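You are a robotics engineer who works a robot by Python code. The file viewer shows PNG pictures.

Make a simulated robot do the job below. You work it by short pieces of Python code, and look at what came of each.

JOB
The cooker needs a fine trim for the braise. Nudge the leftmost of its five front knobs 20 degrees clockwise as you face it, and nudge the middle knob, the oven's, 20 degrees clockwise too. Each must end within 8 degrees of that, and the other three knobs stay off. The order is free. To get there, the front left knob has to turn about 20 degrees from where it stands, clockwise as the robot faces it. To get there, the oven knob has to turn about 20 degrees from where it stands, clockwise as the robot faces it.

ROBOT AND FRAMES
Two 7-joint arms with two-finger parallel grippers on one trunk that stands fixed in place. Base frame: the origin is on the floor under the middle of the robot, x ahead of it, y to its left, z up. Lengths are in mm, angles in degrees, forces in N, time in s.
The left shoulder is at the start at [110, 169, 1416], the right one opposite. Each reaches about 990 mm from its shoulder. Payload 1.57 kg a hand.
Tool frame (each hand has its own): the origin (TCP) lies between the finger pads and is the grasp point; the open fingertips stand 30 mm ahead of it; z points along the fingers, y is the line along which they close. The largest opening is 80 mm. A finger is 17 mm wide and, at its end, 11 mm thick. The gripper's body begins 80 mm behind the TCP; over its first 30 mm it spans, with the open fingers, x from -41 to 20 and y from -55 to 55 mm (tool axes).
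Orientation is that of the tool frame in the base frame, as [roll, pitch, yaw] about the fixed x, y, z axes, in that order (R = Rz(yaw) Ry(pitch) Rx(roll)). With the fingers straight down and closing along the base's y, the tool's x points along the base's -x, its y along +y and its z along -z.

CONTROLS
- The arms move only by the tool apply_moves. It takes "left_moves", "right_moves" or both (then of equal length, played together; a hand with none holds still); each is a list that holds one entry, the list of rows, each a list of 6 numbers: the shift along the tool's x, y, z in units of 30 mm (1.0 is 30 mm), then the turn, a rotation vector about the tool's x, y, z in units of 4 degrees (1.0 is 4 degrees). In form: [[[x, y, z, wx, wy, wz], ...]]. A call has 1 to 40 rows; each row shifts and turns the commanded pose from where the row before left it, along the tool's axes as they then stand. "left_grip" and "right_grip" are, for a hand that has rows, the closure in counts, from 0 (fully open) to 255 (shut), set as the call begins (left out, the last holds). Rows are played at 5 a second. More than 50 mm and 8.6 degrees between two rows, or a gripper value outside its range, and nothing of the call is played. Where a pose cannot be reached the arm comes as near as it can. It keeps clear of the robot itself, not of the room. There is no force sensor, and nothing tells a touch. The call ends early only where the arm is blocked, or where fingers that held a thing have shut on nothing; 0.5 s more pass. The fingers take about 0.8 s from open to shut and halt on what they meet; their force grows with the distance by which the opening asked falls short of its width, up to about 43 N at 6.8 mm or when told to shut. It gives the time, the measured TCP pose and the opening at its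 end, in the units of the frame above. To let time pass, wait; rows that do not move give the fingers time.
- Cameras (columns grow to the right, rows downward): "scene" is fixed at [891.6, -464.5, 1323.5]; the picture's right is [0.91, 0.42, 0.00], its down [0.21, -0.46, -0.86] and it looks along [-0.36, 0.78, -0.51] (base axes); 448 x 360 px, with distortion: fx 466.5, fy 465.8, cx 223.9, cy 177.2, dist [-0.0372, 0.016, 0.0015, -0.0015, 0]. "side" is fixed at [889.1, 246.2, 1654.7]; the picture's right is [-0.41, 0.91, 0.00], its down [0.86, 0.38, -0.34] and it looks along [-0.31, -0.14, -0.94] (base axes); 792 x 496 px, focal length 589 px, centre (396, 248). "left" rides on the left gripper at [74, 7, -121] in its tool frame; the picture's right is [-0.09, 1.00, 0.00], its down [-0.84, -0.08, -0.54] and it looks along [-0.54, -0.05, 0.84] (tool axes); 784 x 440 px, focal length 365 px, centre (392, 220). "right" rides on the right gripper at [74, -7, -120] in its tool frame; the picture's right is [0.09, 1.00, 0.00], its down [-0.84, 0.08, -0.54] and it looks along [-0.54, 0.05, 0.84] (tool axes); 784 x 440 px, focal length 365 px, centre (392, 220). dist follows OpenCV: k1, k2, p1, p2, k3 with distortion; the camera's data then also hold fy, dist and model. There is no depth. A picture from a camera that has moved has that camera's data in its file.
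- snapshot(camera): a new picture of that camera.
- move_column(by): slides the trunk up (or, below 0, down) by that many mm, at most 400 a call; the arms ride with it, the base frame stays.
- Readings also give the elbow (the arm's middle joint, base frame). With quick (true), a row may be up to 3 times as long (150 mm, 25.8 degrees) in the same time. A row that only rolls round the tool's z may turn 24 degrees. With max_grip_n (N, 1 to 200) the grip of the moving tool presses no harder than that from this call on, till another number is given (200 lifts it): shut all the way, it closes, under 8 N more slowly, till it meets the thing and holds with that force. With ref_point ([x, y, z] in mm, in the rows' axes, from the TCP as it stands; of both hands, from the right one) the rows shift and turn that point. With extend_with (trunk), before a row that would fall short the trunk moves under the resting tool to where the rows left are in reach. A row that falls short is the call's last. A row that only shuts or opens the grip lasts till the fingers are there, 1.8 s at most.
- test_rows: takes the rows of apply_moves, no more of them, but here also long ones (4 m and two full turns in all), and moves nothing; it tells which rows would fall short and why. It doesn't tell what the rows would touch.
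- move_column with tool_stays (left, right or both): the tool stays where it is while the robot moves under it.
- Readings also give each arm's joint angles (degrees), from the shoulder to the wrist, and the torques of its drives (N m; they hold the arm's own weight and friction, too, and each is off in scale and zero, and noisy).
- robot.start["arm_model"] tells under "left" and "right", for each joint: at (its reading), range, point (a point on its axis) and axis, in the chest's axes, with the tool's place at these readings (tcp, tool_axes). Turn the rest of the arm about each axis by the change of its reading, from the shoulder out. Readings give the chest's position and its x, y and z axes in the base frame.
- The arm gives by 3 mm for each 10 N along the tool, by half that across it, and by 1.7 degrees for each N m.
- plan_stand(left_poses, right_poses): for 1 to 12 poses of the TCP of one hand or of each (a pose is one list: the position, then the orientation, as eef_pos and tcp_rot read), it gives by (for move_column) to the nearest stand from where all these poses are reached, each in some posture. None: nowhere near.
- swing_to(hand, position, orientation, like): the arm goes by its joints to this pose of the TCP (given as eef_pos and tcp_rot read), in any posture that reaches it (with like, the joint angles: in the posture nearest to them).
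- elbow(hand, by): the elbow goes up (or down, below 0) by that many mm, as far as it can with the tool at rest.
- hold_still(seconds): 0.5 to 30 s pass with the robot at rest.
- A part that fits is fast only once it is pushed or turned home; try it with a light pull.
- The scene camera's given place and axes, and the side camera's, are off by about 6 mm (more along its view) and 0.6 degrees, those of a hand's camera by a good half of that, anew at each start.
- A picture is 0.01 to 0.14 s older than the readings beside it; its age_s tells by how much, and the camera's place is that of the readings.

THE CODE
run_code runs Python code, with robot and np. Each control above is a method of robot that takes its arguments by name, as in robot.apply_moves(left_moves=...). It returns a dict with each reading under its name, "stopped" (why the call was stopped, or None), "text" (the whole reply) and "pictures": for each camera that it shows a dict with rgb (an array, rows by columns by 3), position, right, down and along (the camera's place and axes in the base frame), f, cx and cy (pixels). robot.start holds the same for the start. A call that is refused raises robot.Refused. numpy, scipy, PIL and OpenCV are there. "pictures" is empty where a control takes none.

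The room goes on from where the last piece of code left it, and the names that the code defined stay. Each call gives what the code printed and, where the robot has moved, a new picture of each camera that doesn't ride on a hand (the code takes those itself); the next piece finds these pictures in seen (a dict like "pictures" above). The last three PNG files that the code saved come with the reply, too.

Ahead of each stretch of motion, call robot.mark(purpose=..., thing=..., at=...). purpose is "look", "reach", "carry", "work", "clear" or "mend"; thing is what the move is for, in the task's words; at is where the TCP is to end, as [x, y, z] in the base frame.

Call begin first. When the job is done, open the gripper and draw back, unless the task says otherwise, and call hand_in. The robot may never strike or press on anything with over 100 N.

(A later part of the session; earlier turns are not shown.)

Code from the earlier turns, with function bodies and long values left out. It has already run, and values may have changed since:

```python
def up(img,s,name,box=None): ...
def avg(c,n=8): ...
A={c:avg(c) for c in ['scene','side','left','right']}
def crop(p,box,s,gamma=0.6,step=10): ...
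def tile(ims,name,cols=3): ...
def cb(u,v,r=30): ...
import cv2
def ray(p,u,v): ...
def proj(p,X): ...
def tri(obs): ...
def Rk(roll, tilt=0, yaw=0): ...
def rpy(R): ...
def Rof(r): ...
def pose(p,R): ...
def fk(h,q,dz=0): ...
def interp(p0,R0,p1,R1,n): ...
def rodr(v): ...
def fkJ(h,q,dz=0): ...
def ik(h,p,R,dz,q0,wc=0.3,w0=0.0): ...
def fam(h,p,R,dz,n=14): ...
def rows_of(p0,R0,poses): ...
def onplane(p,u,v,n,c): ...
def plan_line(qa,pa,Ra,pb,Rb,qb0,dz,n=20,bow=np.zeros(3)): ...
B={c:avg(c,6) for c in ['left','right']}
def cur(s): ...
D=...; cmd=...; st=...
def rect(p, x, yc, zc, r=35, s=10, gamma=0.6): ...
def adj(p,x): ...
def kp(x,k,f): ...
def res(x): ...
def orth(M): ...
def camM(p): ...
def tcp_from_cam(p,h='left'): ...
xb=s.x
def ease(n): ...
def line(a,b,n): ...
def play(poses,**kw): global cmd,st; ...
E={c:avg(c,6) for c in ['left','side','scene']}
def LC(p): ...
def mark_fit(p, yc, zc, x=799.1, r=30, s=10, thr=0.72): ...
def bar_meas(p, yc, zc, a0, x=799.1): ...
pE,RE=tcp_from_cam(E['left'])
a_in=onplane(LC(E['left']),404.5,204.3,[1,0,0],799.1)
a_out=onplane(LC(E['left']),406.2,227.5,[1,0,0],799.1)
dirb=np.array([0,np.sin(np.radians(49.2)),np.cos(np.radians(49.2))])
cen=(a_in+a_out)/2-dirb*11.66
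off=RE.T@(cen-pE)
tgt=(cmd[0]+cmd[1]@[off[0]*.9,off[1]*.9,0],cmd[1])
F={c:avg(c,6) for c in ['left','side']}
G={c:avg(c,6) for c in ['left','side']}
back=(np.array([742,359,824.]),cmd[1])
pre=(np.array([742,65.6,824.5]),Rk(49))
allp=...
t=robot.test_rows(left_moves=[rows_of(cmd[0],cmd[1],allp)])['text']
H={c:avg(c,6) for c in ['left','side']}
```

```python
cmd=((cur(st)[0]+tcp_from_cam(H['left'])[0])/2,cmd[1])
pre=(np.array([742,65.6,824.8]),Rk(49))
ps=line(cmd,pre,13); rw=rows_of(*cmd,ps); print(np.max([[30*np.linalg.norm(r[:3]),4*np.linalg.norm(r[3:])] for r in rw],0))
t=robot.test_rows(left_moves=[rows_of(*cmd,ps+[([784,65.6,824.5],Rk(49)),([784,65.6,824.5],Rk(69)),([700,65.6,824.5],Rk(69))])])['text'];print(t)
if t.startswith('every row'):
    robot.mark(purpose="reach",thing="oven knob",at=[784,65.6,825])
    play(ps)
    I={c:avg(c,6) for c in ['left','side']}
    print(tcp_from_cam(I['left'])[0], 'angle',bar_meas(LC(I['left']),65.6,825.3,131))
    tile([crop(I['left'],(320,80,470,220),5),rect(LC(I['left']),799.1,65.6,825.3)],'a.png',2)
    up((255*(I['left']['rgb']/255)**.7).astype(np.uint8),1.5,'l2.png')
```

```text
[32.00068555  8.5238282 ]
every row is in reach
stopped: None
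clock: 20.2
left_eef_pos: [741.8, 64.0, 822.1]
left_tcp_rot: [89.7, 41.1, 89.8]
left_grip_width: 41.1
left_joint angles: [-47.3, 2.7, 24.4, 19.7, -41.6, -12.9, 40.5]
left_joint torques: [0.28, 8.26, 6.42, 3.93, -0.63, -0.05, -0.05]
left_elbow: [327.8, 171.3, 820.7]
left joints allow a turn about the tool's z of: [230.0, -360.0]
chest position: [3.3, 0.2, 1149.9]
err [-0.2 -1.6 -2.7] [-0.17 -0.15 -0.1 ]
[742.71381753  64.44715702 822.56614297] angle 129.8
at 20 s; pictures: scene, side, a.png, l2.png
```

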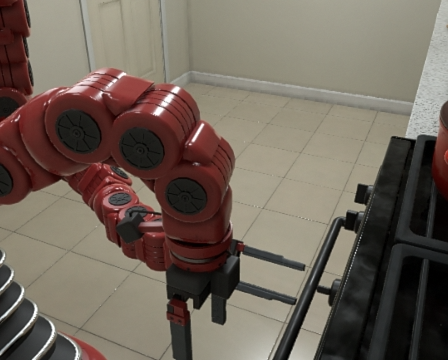

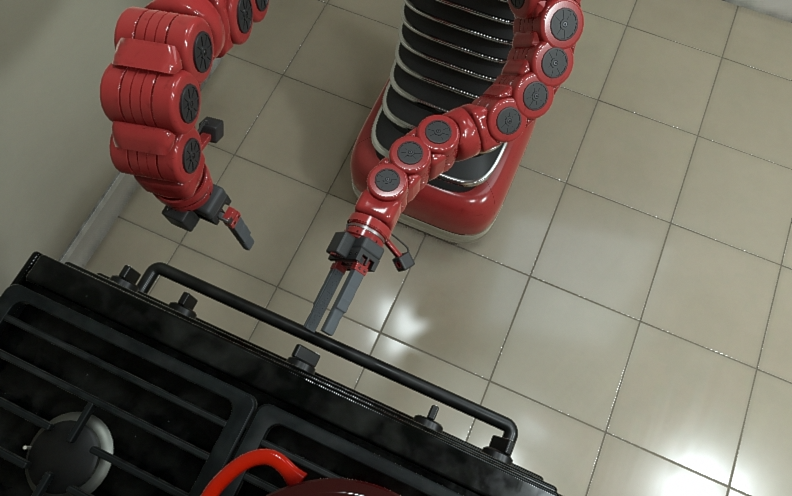

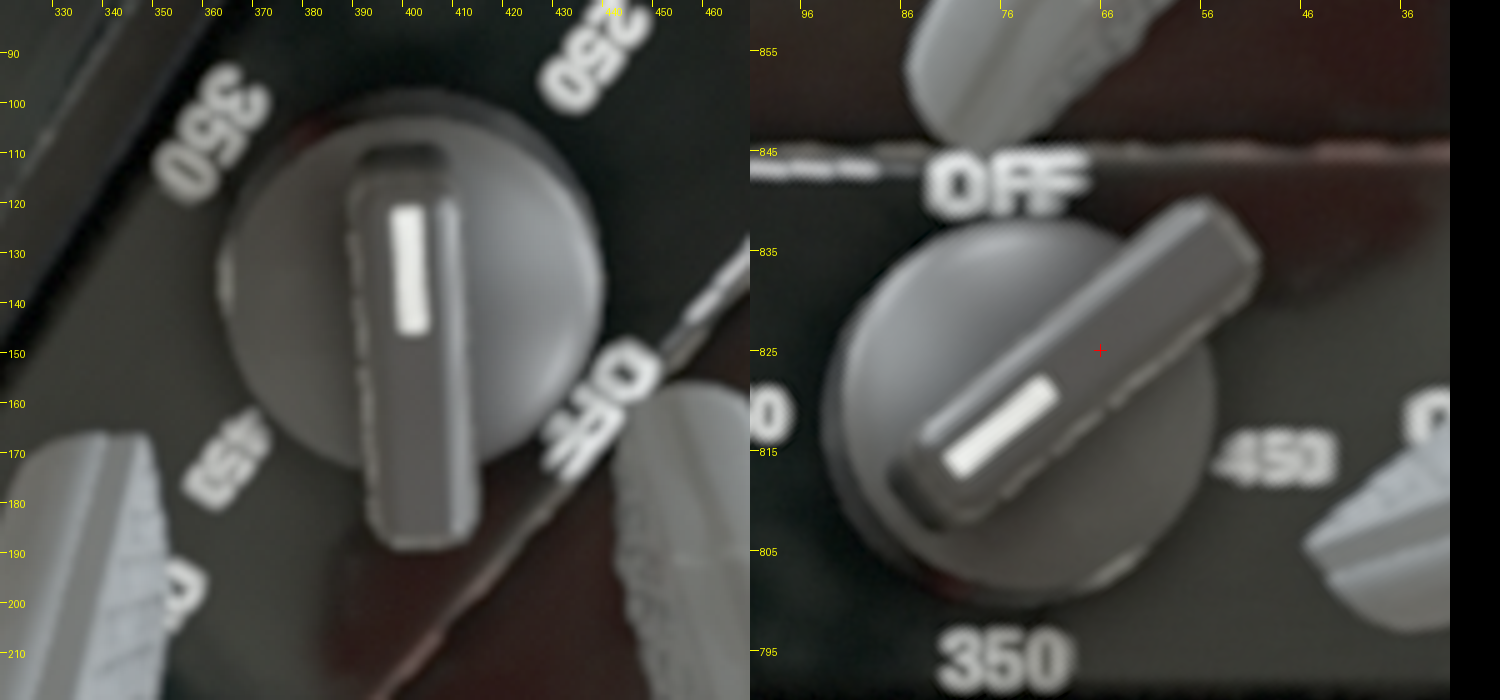

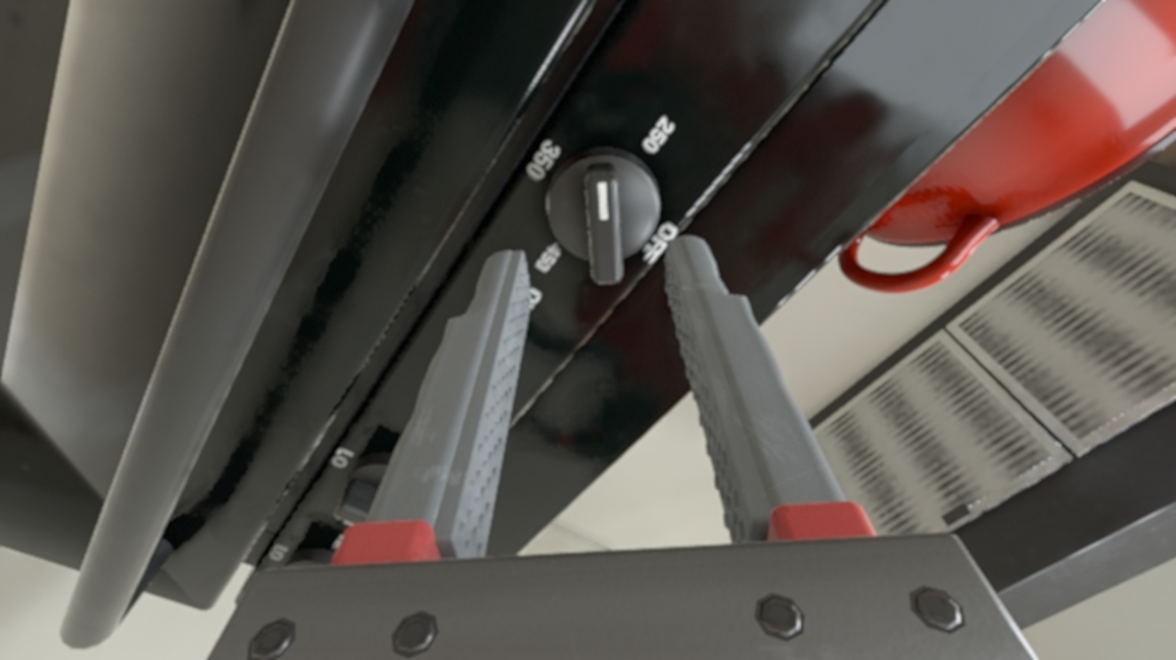

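```python
cmd=((cur(st)[0]+tcp_from_cam(I['left'])[0])/2,cmd[1])
play(line(cmd,([783.8,65.8,825],Rk(50)),5))
J={c:avg(c,6) for c in ['left','side','scene']}
print(tcp_from_cam(J['left'])[0], 'angle',bar_meas(LC(J['left']),65.6,825.3,131))
tile([crop(J['left'],(300,100,500,280),6)],'a.png',1)
tile([crop(J['side'],(265,300,355,390),9),crop(J['scene'],(270,240,360,330),9)],'c.png',2)
```

```text
stopped: None
clock: 21.6
left_eef_pos: [784.9, 67.6, 823.9]
left_tcp_rot: [89.5, 40.1, 89.5]
left_grip_width: 41.1
left_joint angles: [-47.9, 6.2, 23.2, 15.5, -50.4, -9.4, 44.1]
left_joint torques: [-0.09, 9.18, 6.76, 5.23, -0.44, 0.0, -0.06]
left_elbow: [356.6, 149.3, 825.7]
left joints allow a turn about the tool's z of: [240.0, -170.0]
chest position: [3.5, 0.2, 1149.9]
err [ 1.1  1.8 -1.1] [-0.18 -0.38 -0.1 ]
[784.37780997  67.12728503 823.82887526] angle 129.8
at 22 s; pictures: scene, side, a.png, c.png
```

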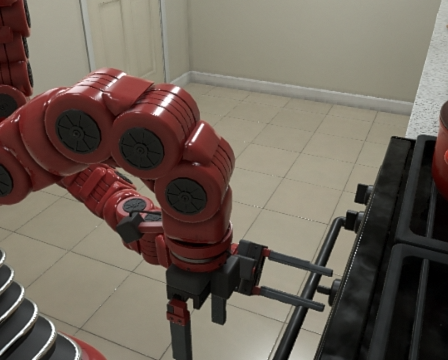

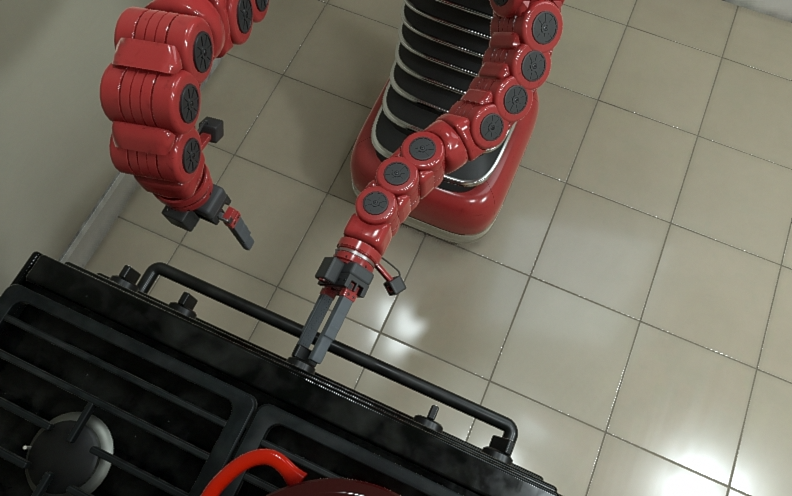

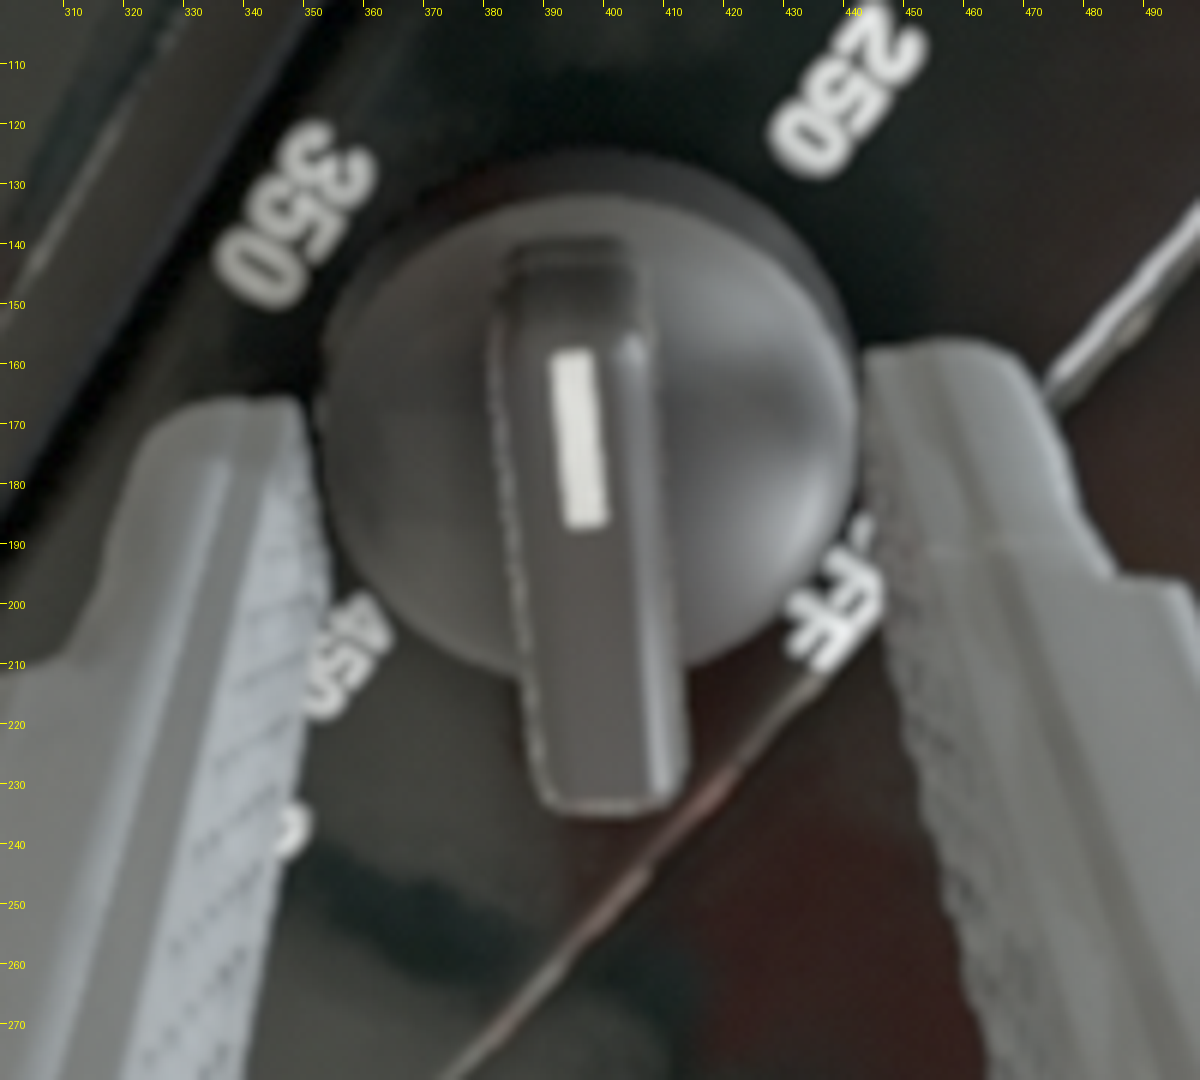

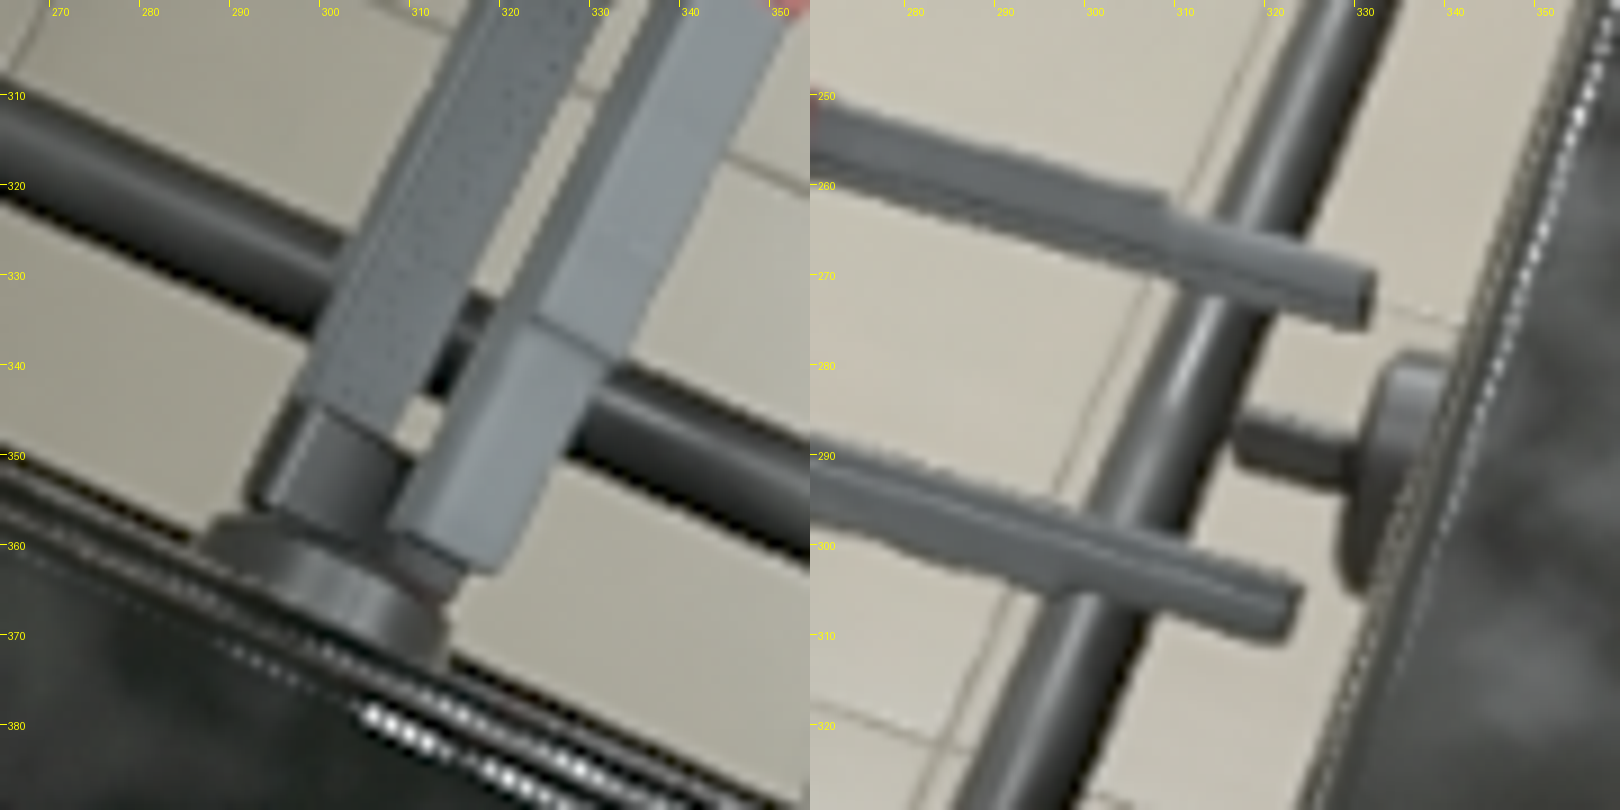

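```python
play([cmd],left_grip=255,max_grip_n=20)
if 7<st['left_grip_width']<14 and not st['stopped']:
    robot.mark(purpose="work",thing="oven knob",at=[784,66,825])
    play(line(cmd,(cmd[0],Rk(70.2)),6))
    K={c:avg(c,6) for c in ['left']}
    print(tcp_from_cam(K['left'])[0], 'angle',bar_meas(LC(K['left']),65.8,825.3,110))
    tile([rect(LC(J['left']),799.1,65.8,825.3),rect(LC(K['left']),799.1,65.8,825.3)],'a.png',2)
```

```text
stopped: None
clock: 23.6
left_eef_pos: [783.5, 66.8, 824.1]
left_tcp_rot: [89.9, 40.1, 89.8]
left_grip_width: 10.9
left_joint angles: [-48.1, 6.1, 23.4, 15.7, -48.8, -9.5, 43.0]
left_joint torques: [0.59, 7.04, 6.2, -2.92, -0.25, -0.56, -0.06]
left_elbow: [356.2, 149.2, 828.9]
left joints allow a turn about the tool's z of: [240.0, -170.0]
chest position: [3.2, -0.0, 1150.0]
err [-0.3  1.  -0.9] [ 0.03 -0.15 -0.1 ]
stopped: None
clock: 25.4
left_eef_pos: [783.5, 67.0, 824.4]
left_tcp_rot: [89.9, 19.8, 89.7]
left_grip_width: 10.9
left_joint angles: [-55.6, 5.2, 27.3, 14.3, -46.2, -9.8, 29.1]
left_joint torques: [-0.41, 9.33, 8.45, 4.19, -0.49, 0.42, -0.06]
left_elbow: [358.6, 154.3, 841.3]
left joints allow a turn about the tool's z of: [220.0, -190.0]
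chest position: [2.9, 0.3, 1149.9]
err [-0.3  1.2 -0.6] [ 0.   -0.28 -0.  ]
[784.04402255  67.07942056 824.86206501] angle 110.0
at 25 s; pictures: scene, side, a.png
```

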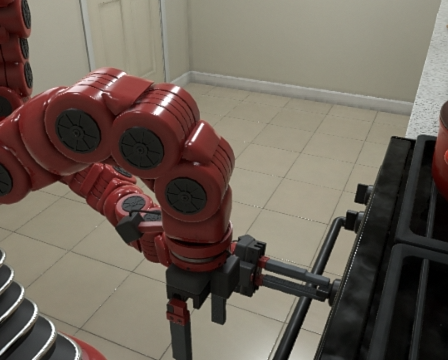

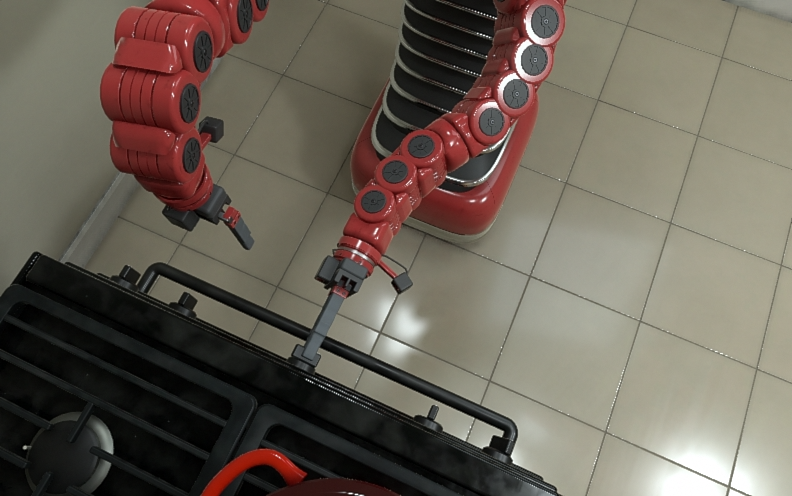

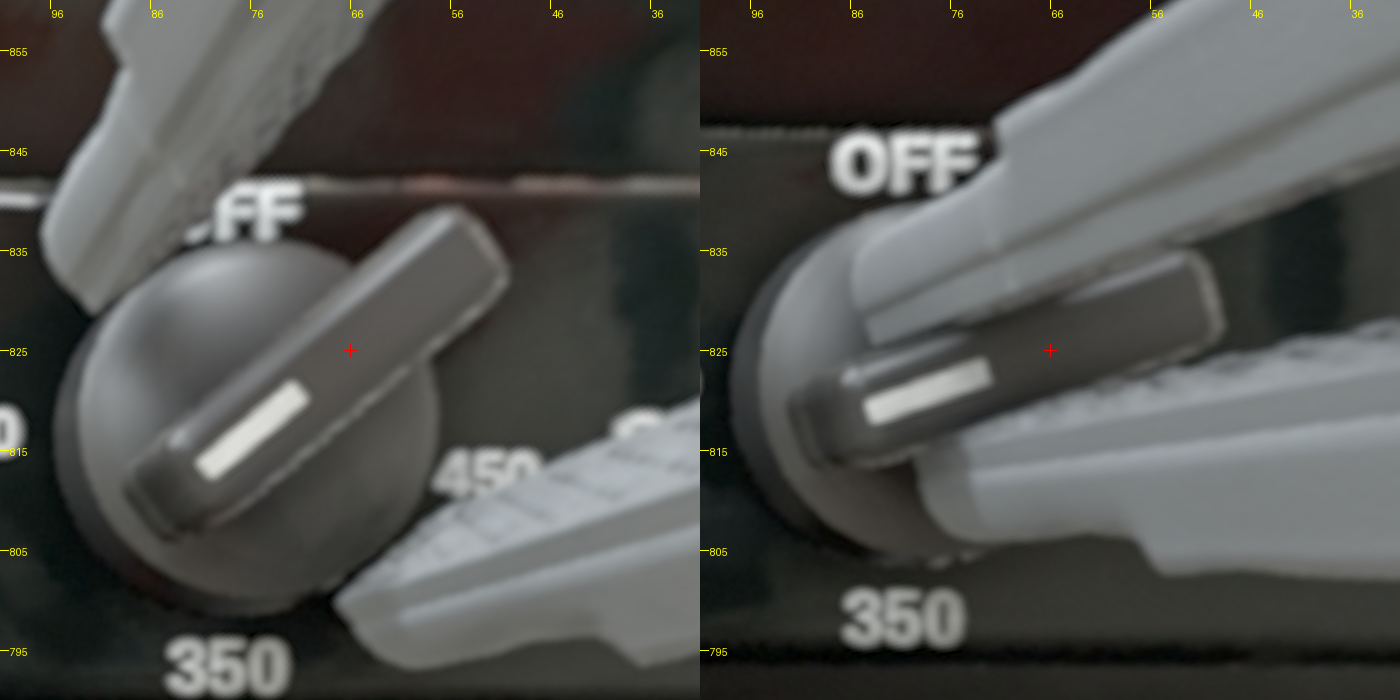

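```python
ps=[cmd]+line(cmd,([685,65.8,825],cmd[1]),6)
t=robot.test_rows(left_moves=[rows_of(*cmd,ps)])['text'];print(t)
if t.startswith('every row'):
    robot.mark(purpose="clear",thing="oven knob",at=[685,66,825])
    play(ps,left_grip=0)
    Z={c:avg(c,6) for c in ['left','side','right']}
    print('oven',bar_meas(LC(Z['left']),65.8,825.3,110),bar_meas(adj(Z['right'],xb[6:12]),65.8,825.3,110),'k4',bar_meas(adj(Z['right'],xb[6:12]),-128,825.3,0))
    cs=[(127,278),(185,305),(304,358),(430,420),(500,447)]
    tile([crop(p,cb(*c,r=24),7) for p in (A['side'],H['side'],Z['side']) for c in cs],'a.png',5)
    up((255*(Z['left']['rgb']/255)**.7).astype(np.uint8),2,'l2.png')
```

```text
every row is in reach
stopped: None
clock: 28.3
left_eef_pos: [684.9, 67.2, 825.2]
left_tcp_rot: [90.1, 19.7, 89.9]
left_grip_width: 79.6
left_joint angles: [-48.1, -1.9, 29.6, 24.3, -32.7, -18.0, 22.4]
left_joint torques: [-0.06, 6.88, 5.52, 2.7, -0.97, -0.07, -0.01]
left_elbow: [303.2, 211.2, 835.7]
left joints allow a turn about the tool's z of: [200.0, -360.0]
chest position: [3.8, 1.1, 1151.4]
err [-0.1  1.4  0.2] [ 0.13 -0.09  0.1 ]
oven 109.4 110.0 k4 -0.2
at 28 s; pictures: scene, side, a.png, l2.png
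```

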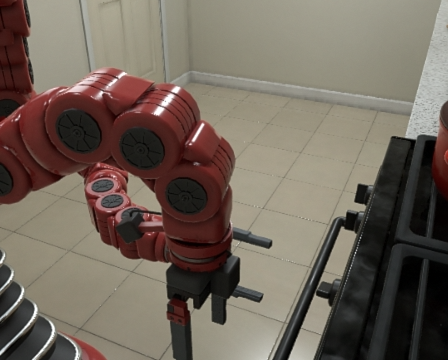

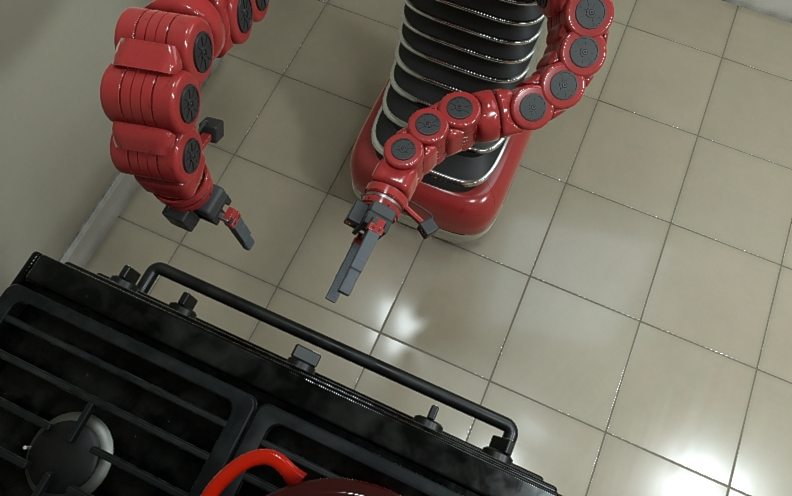

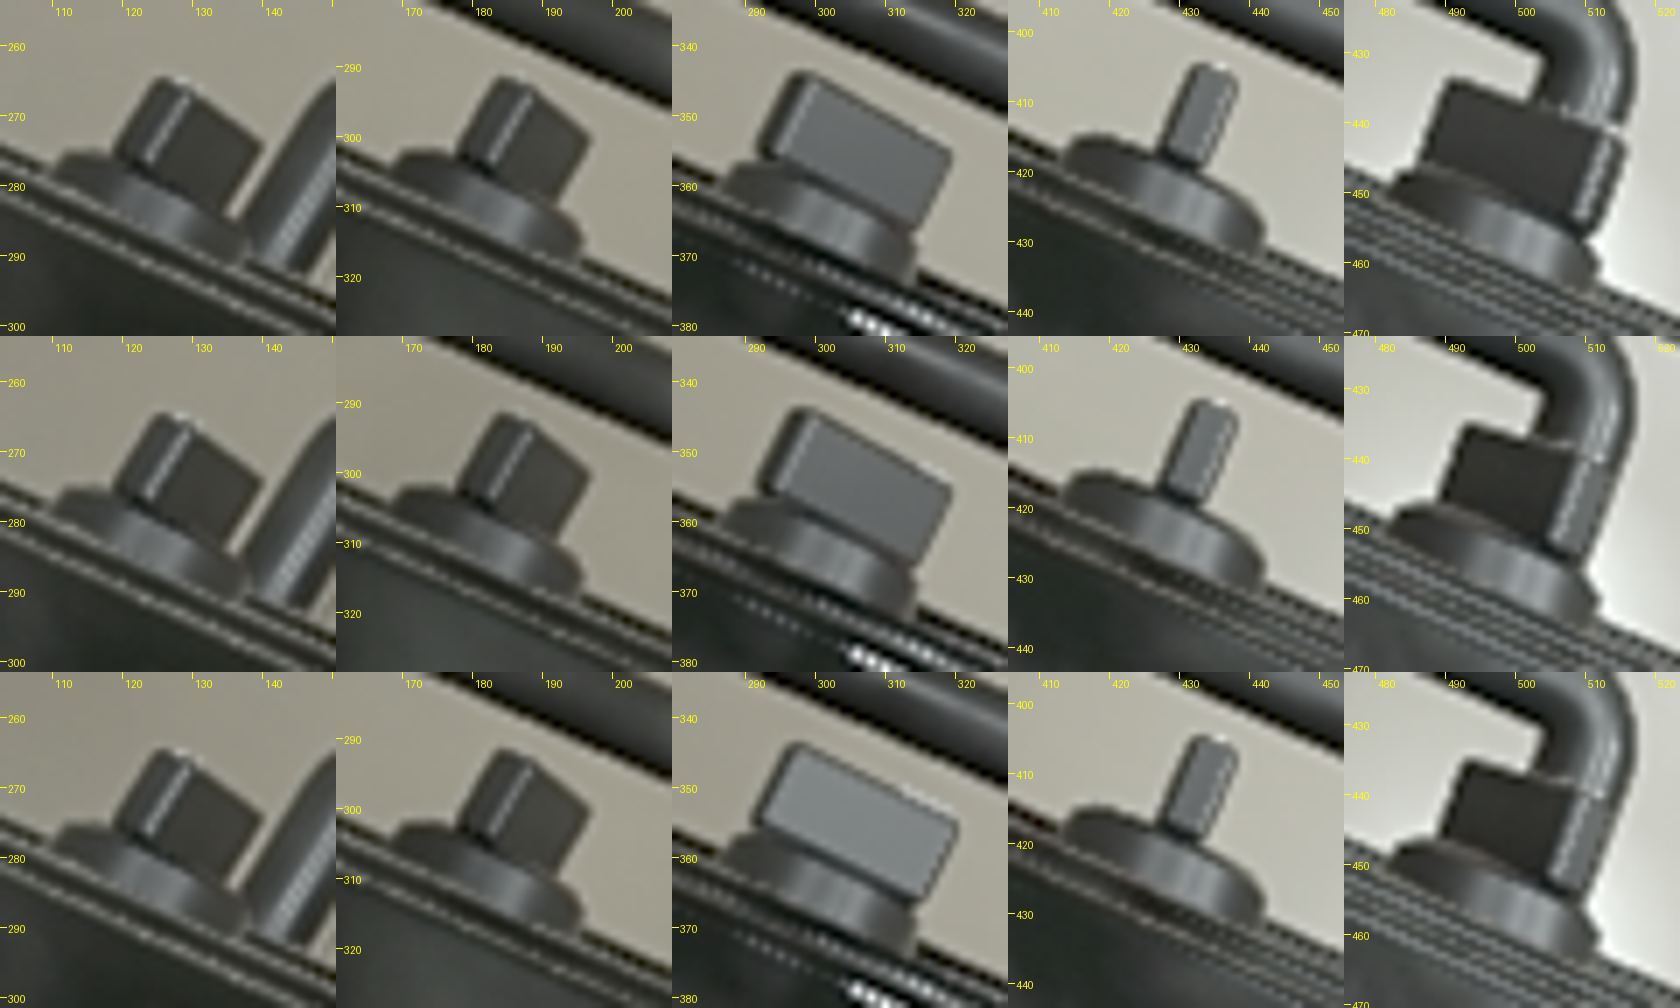

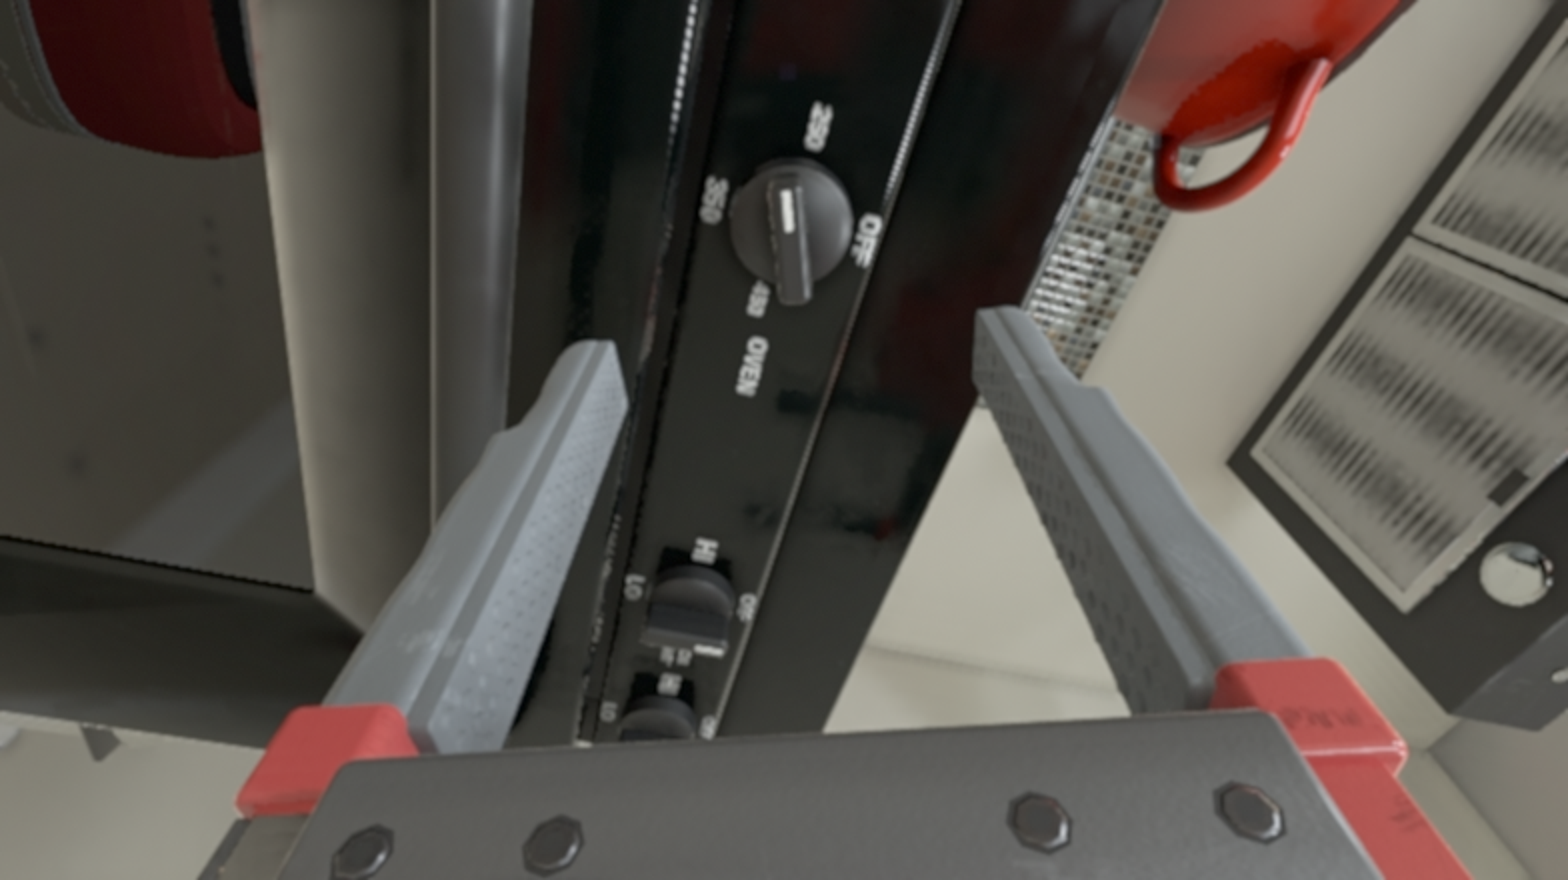

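Request:
hand_in()

```text
Handed in.
```

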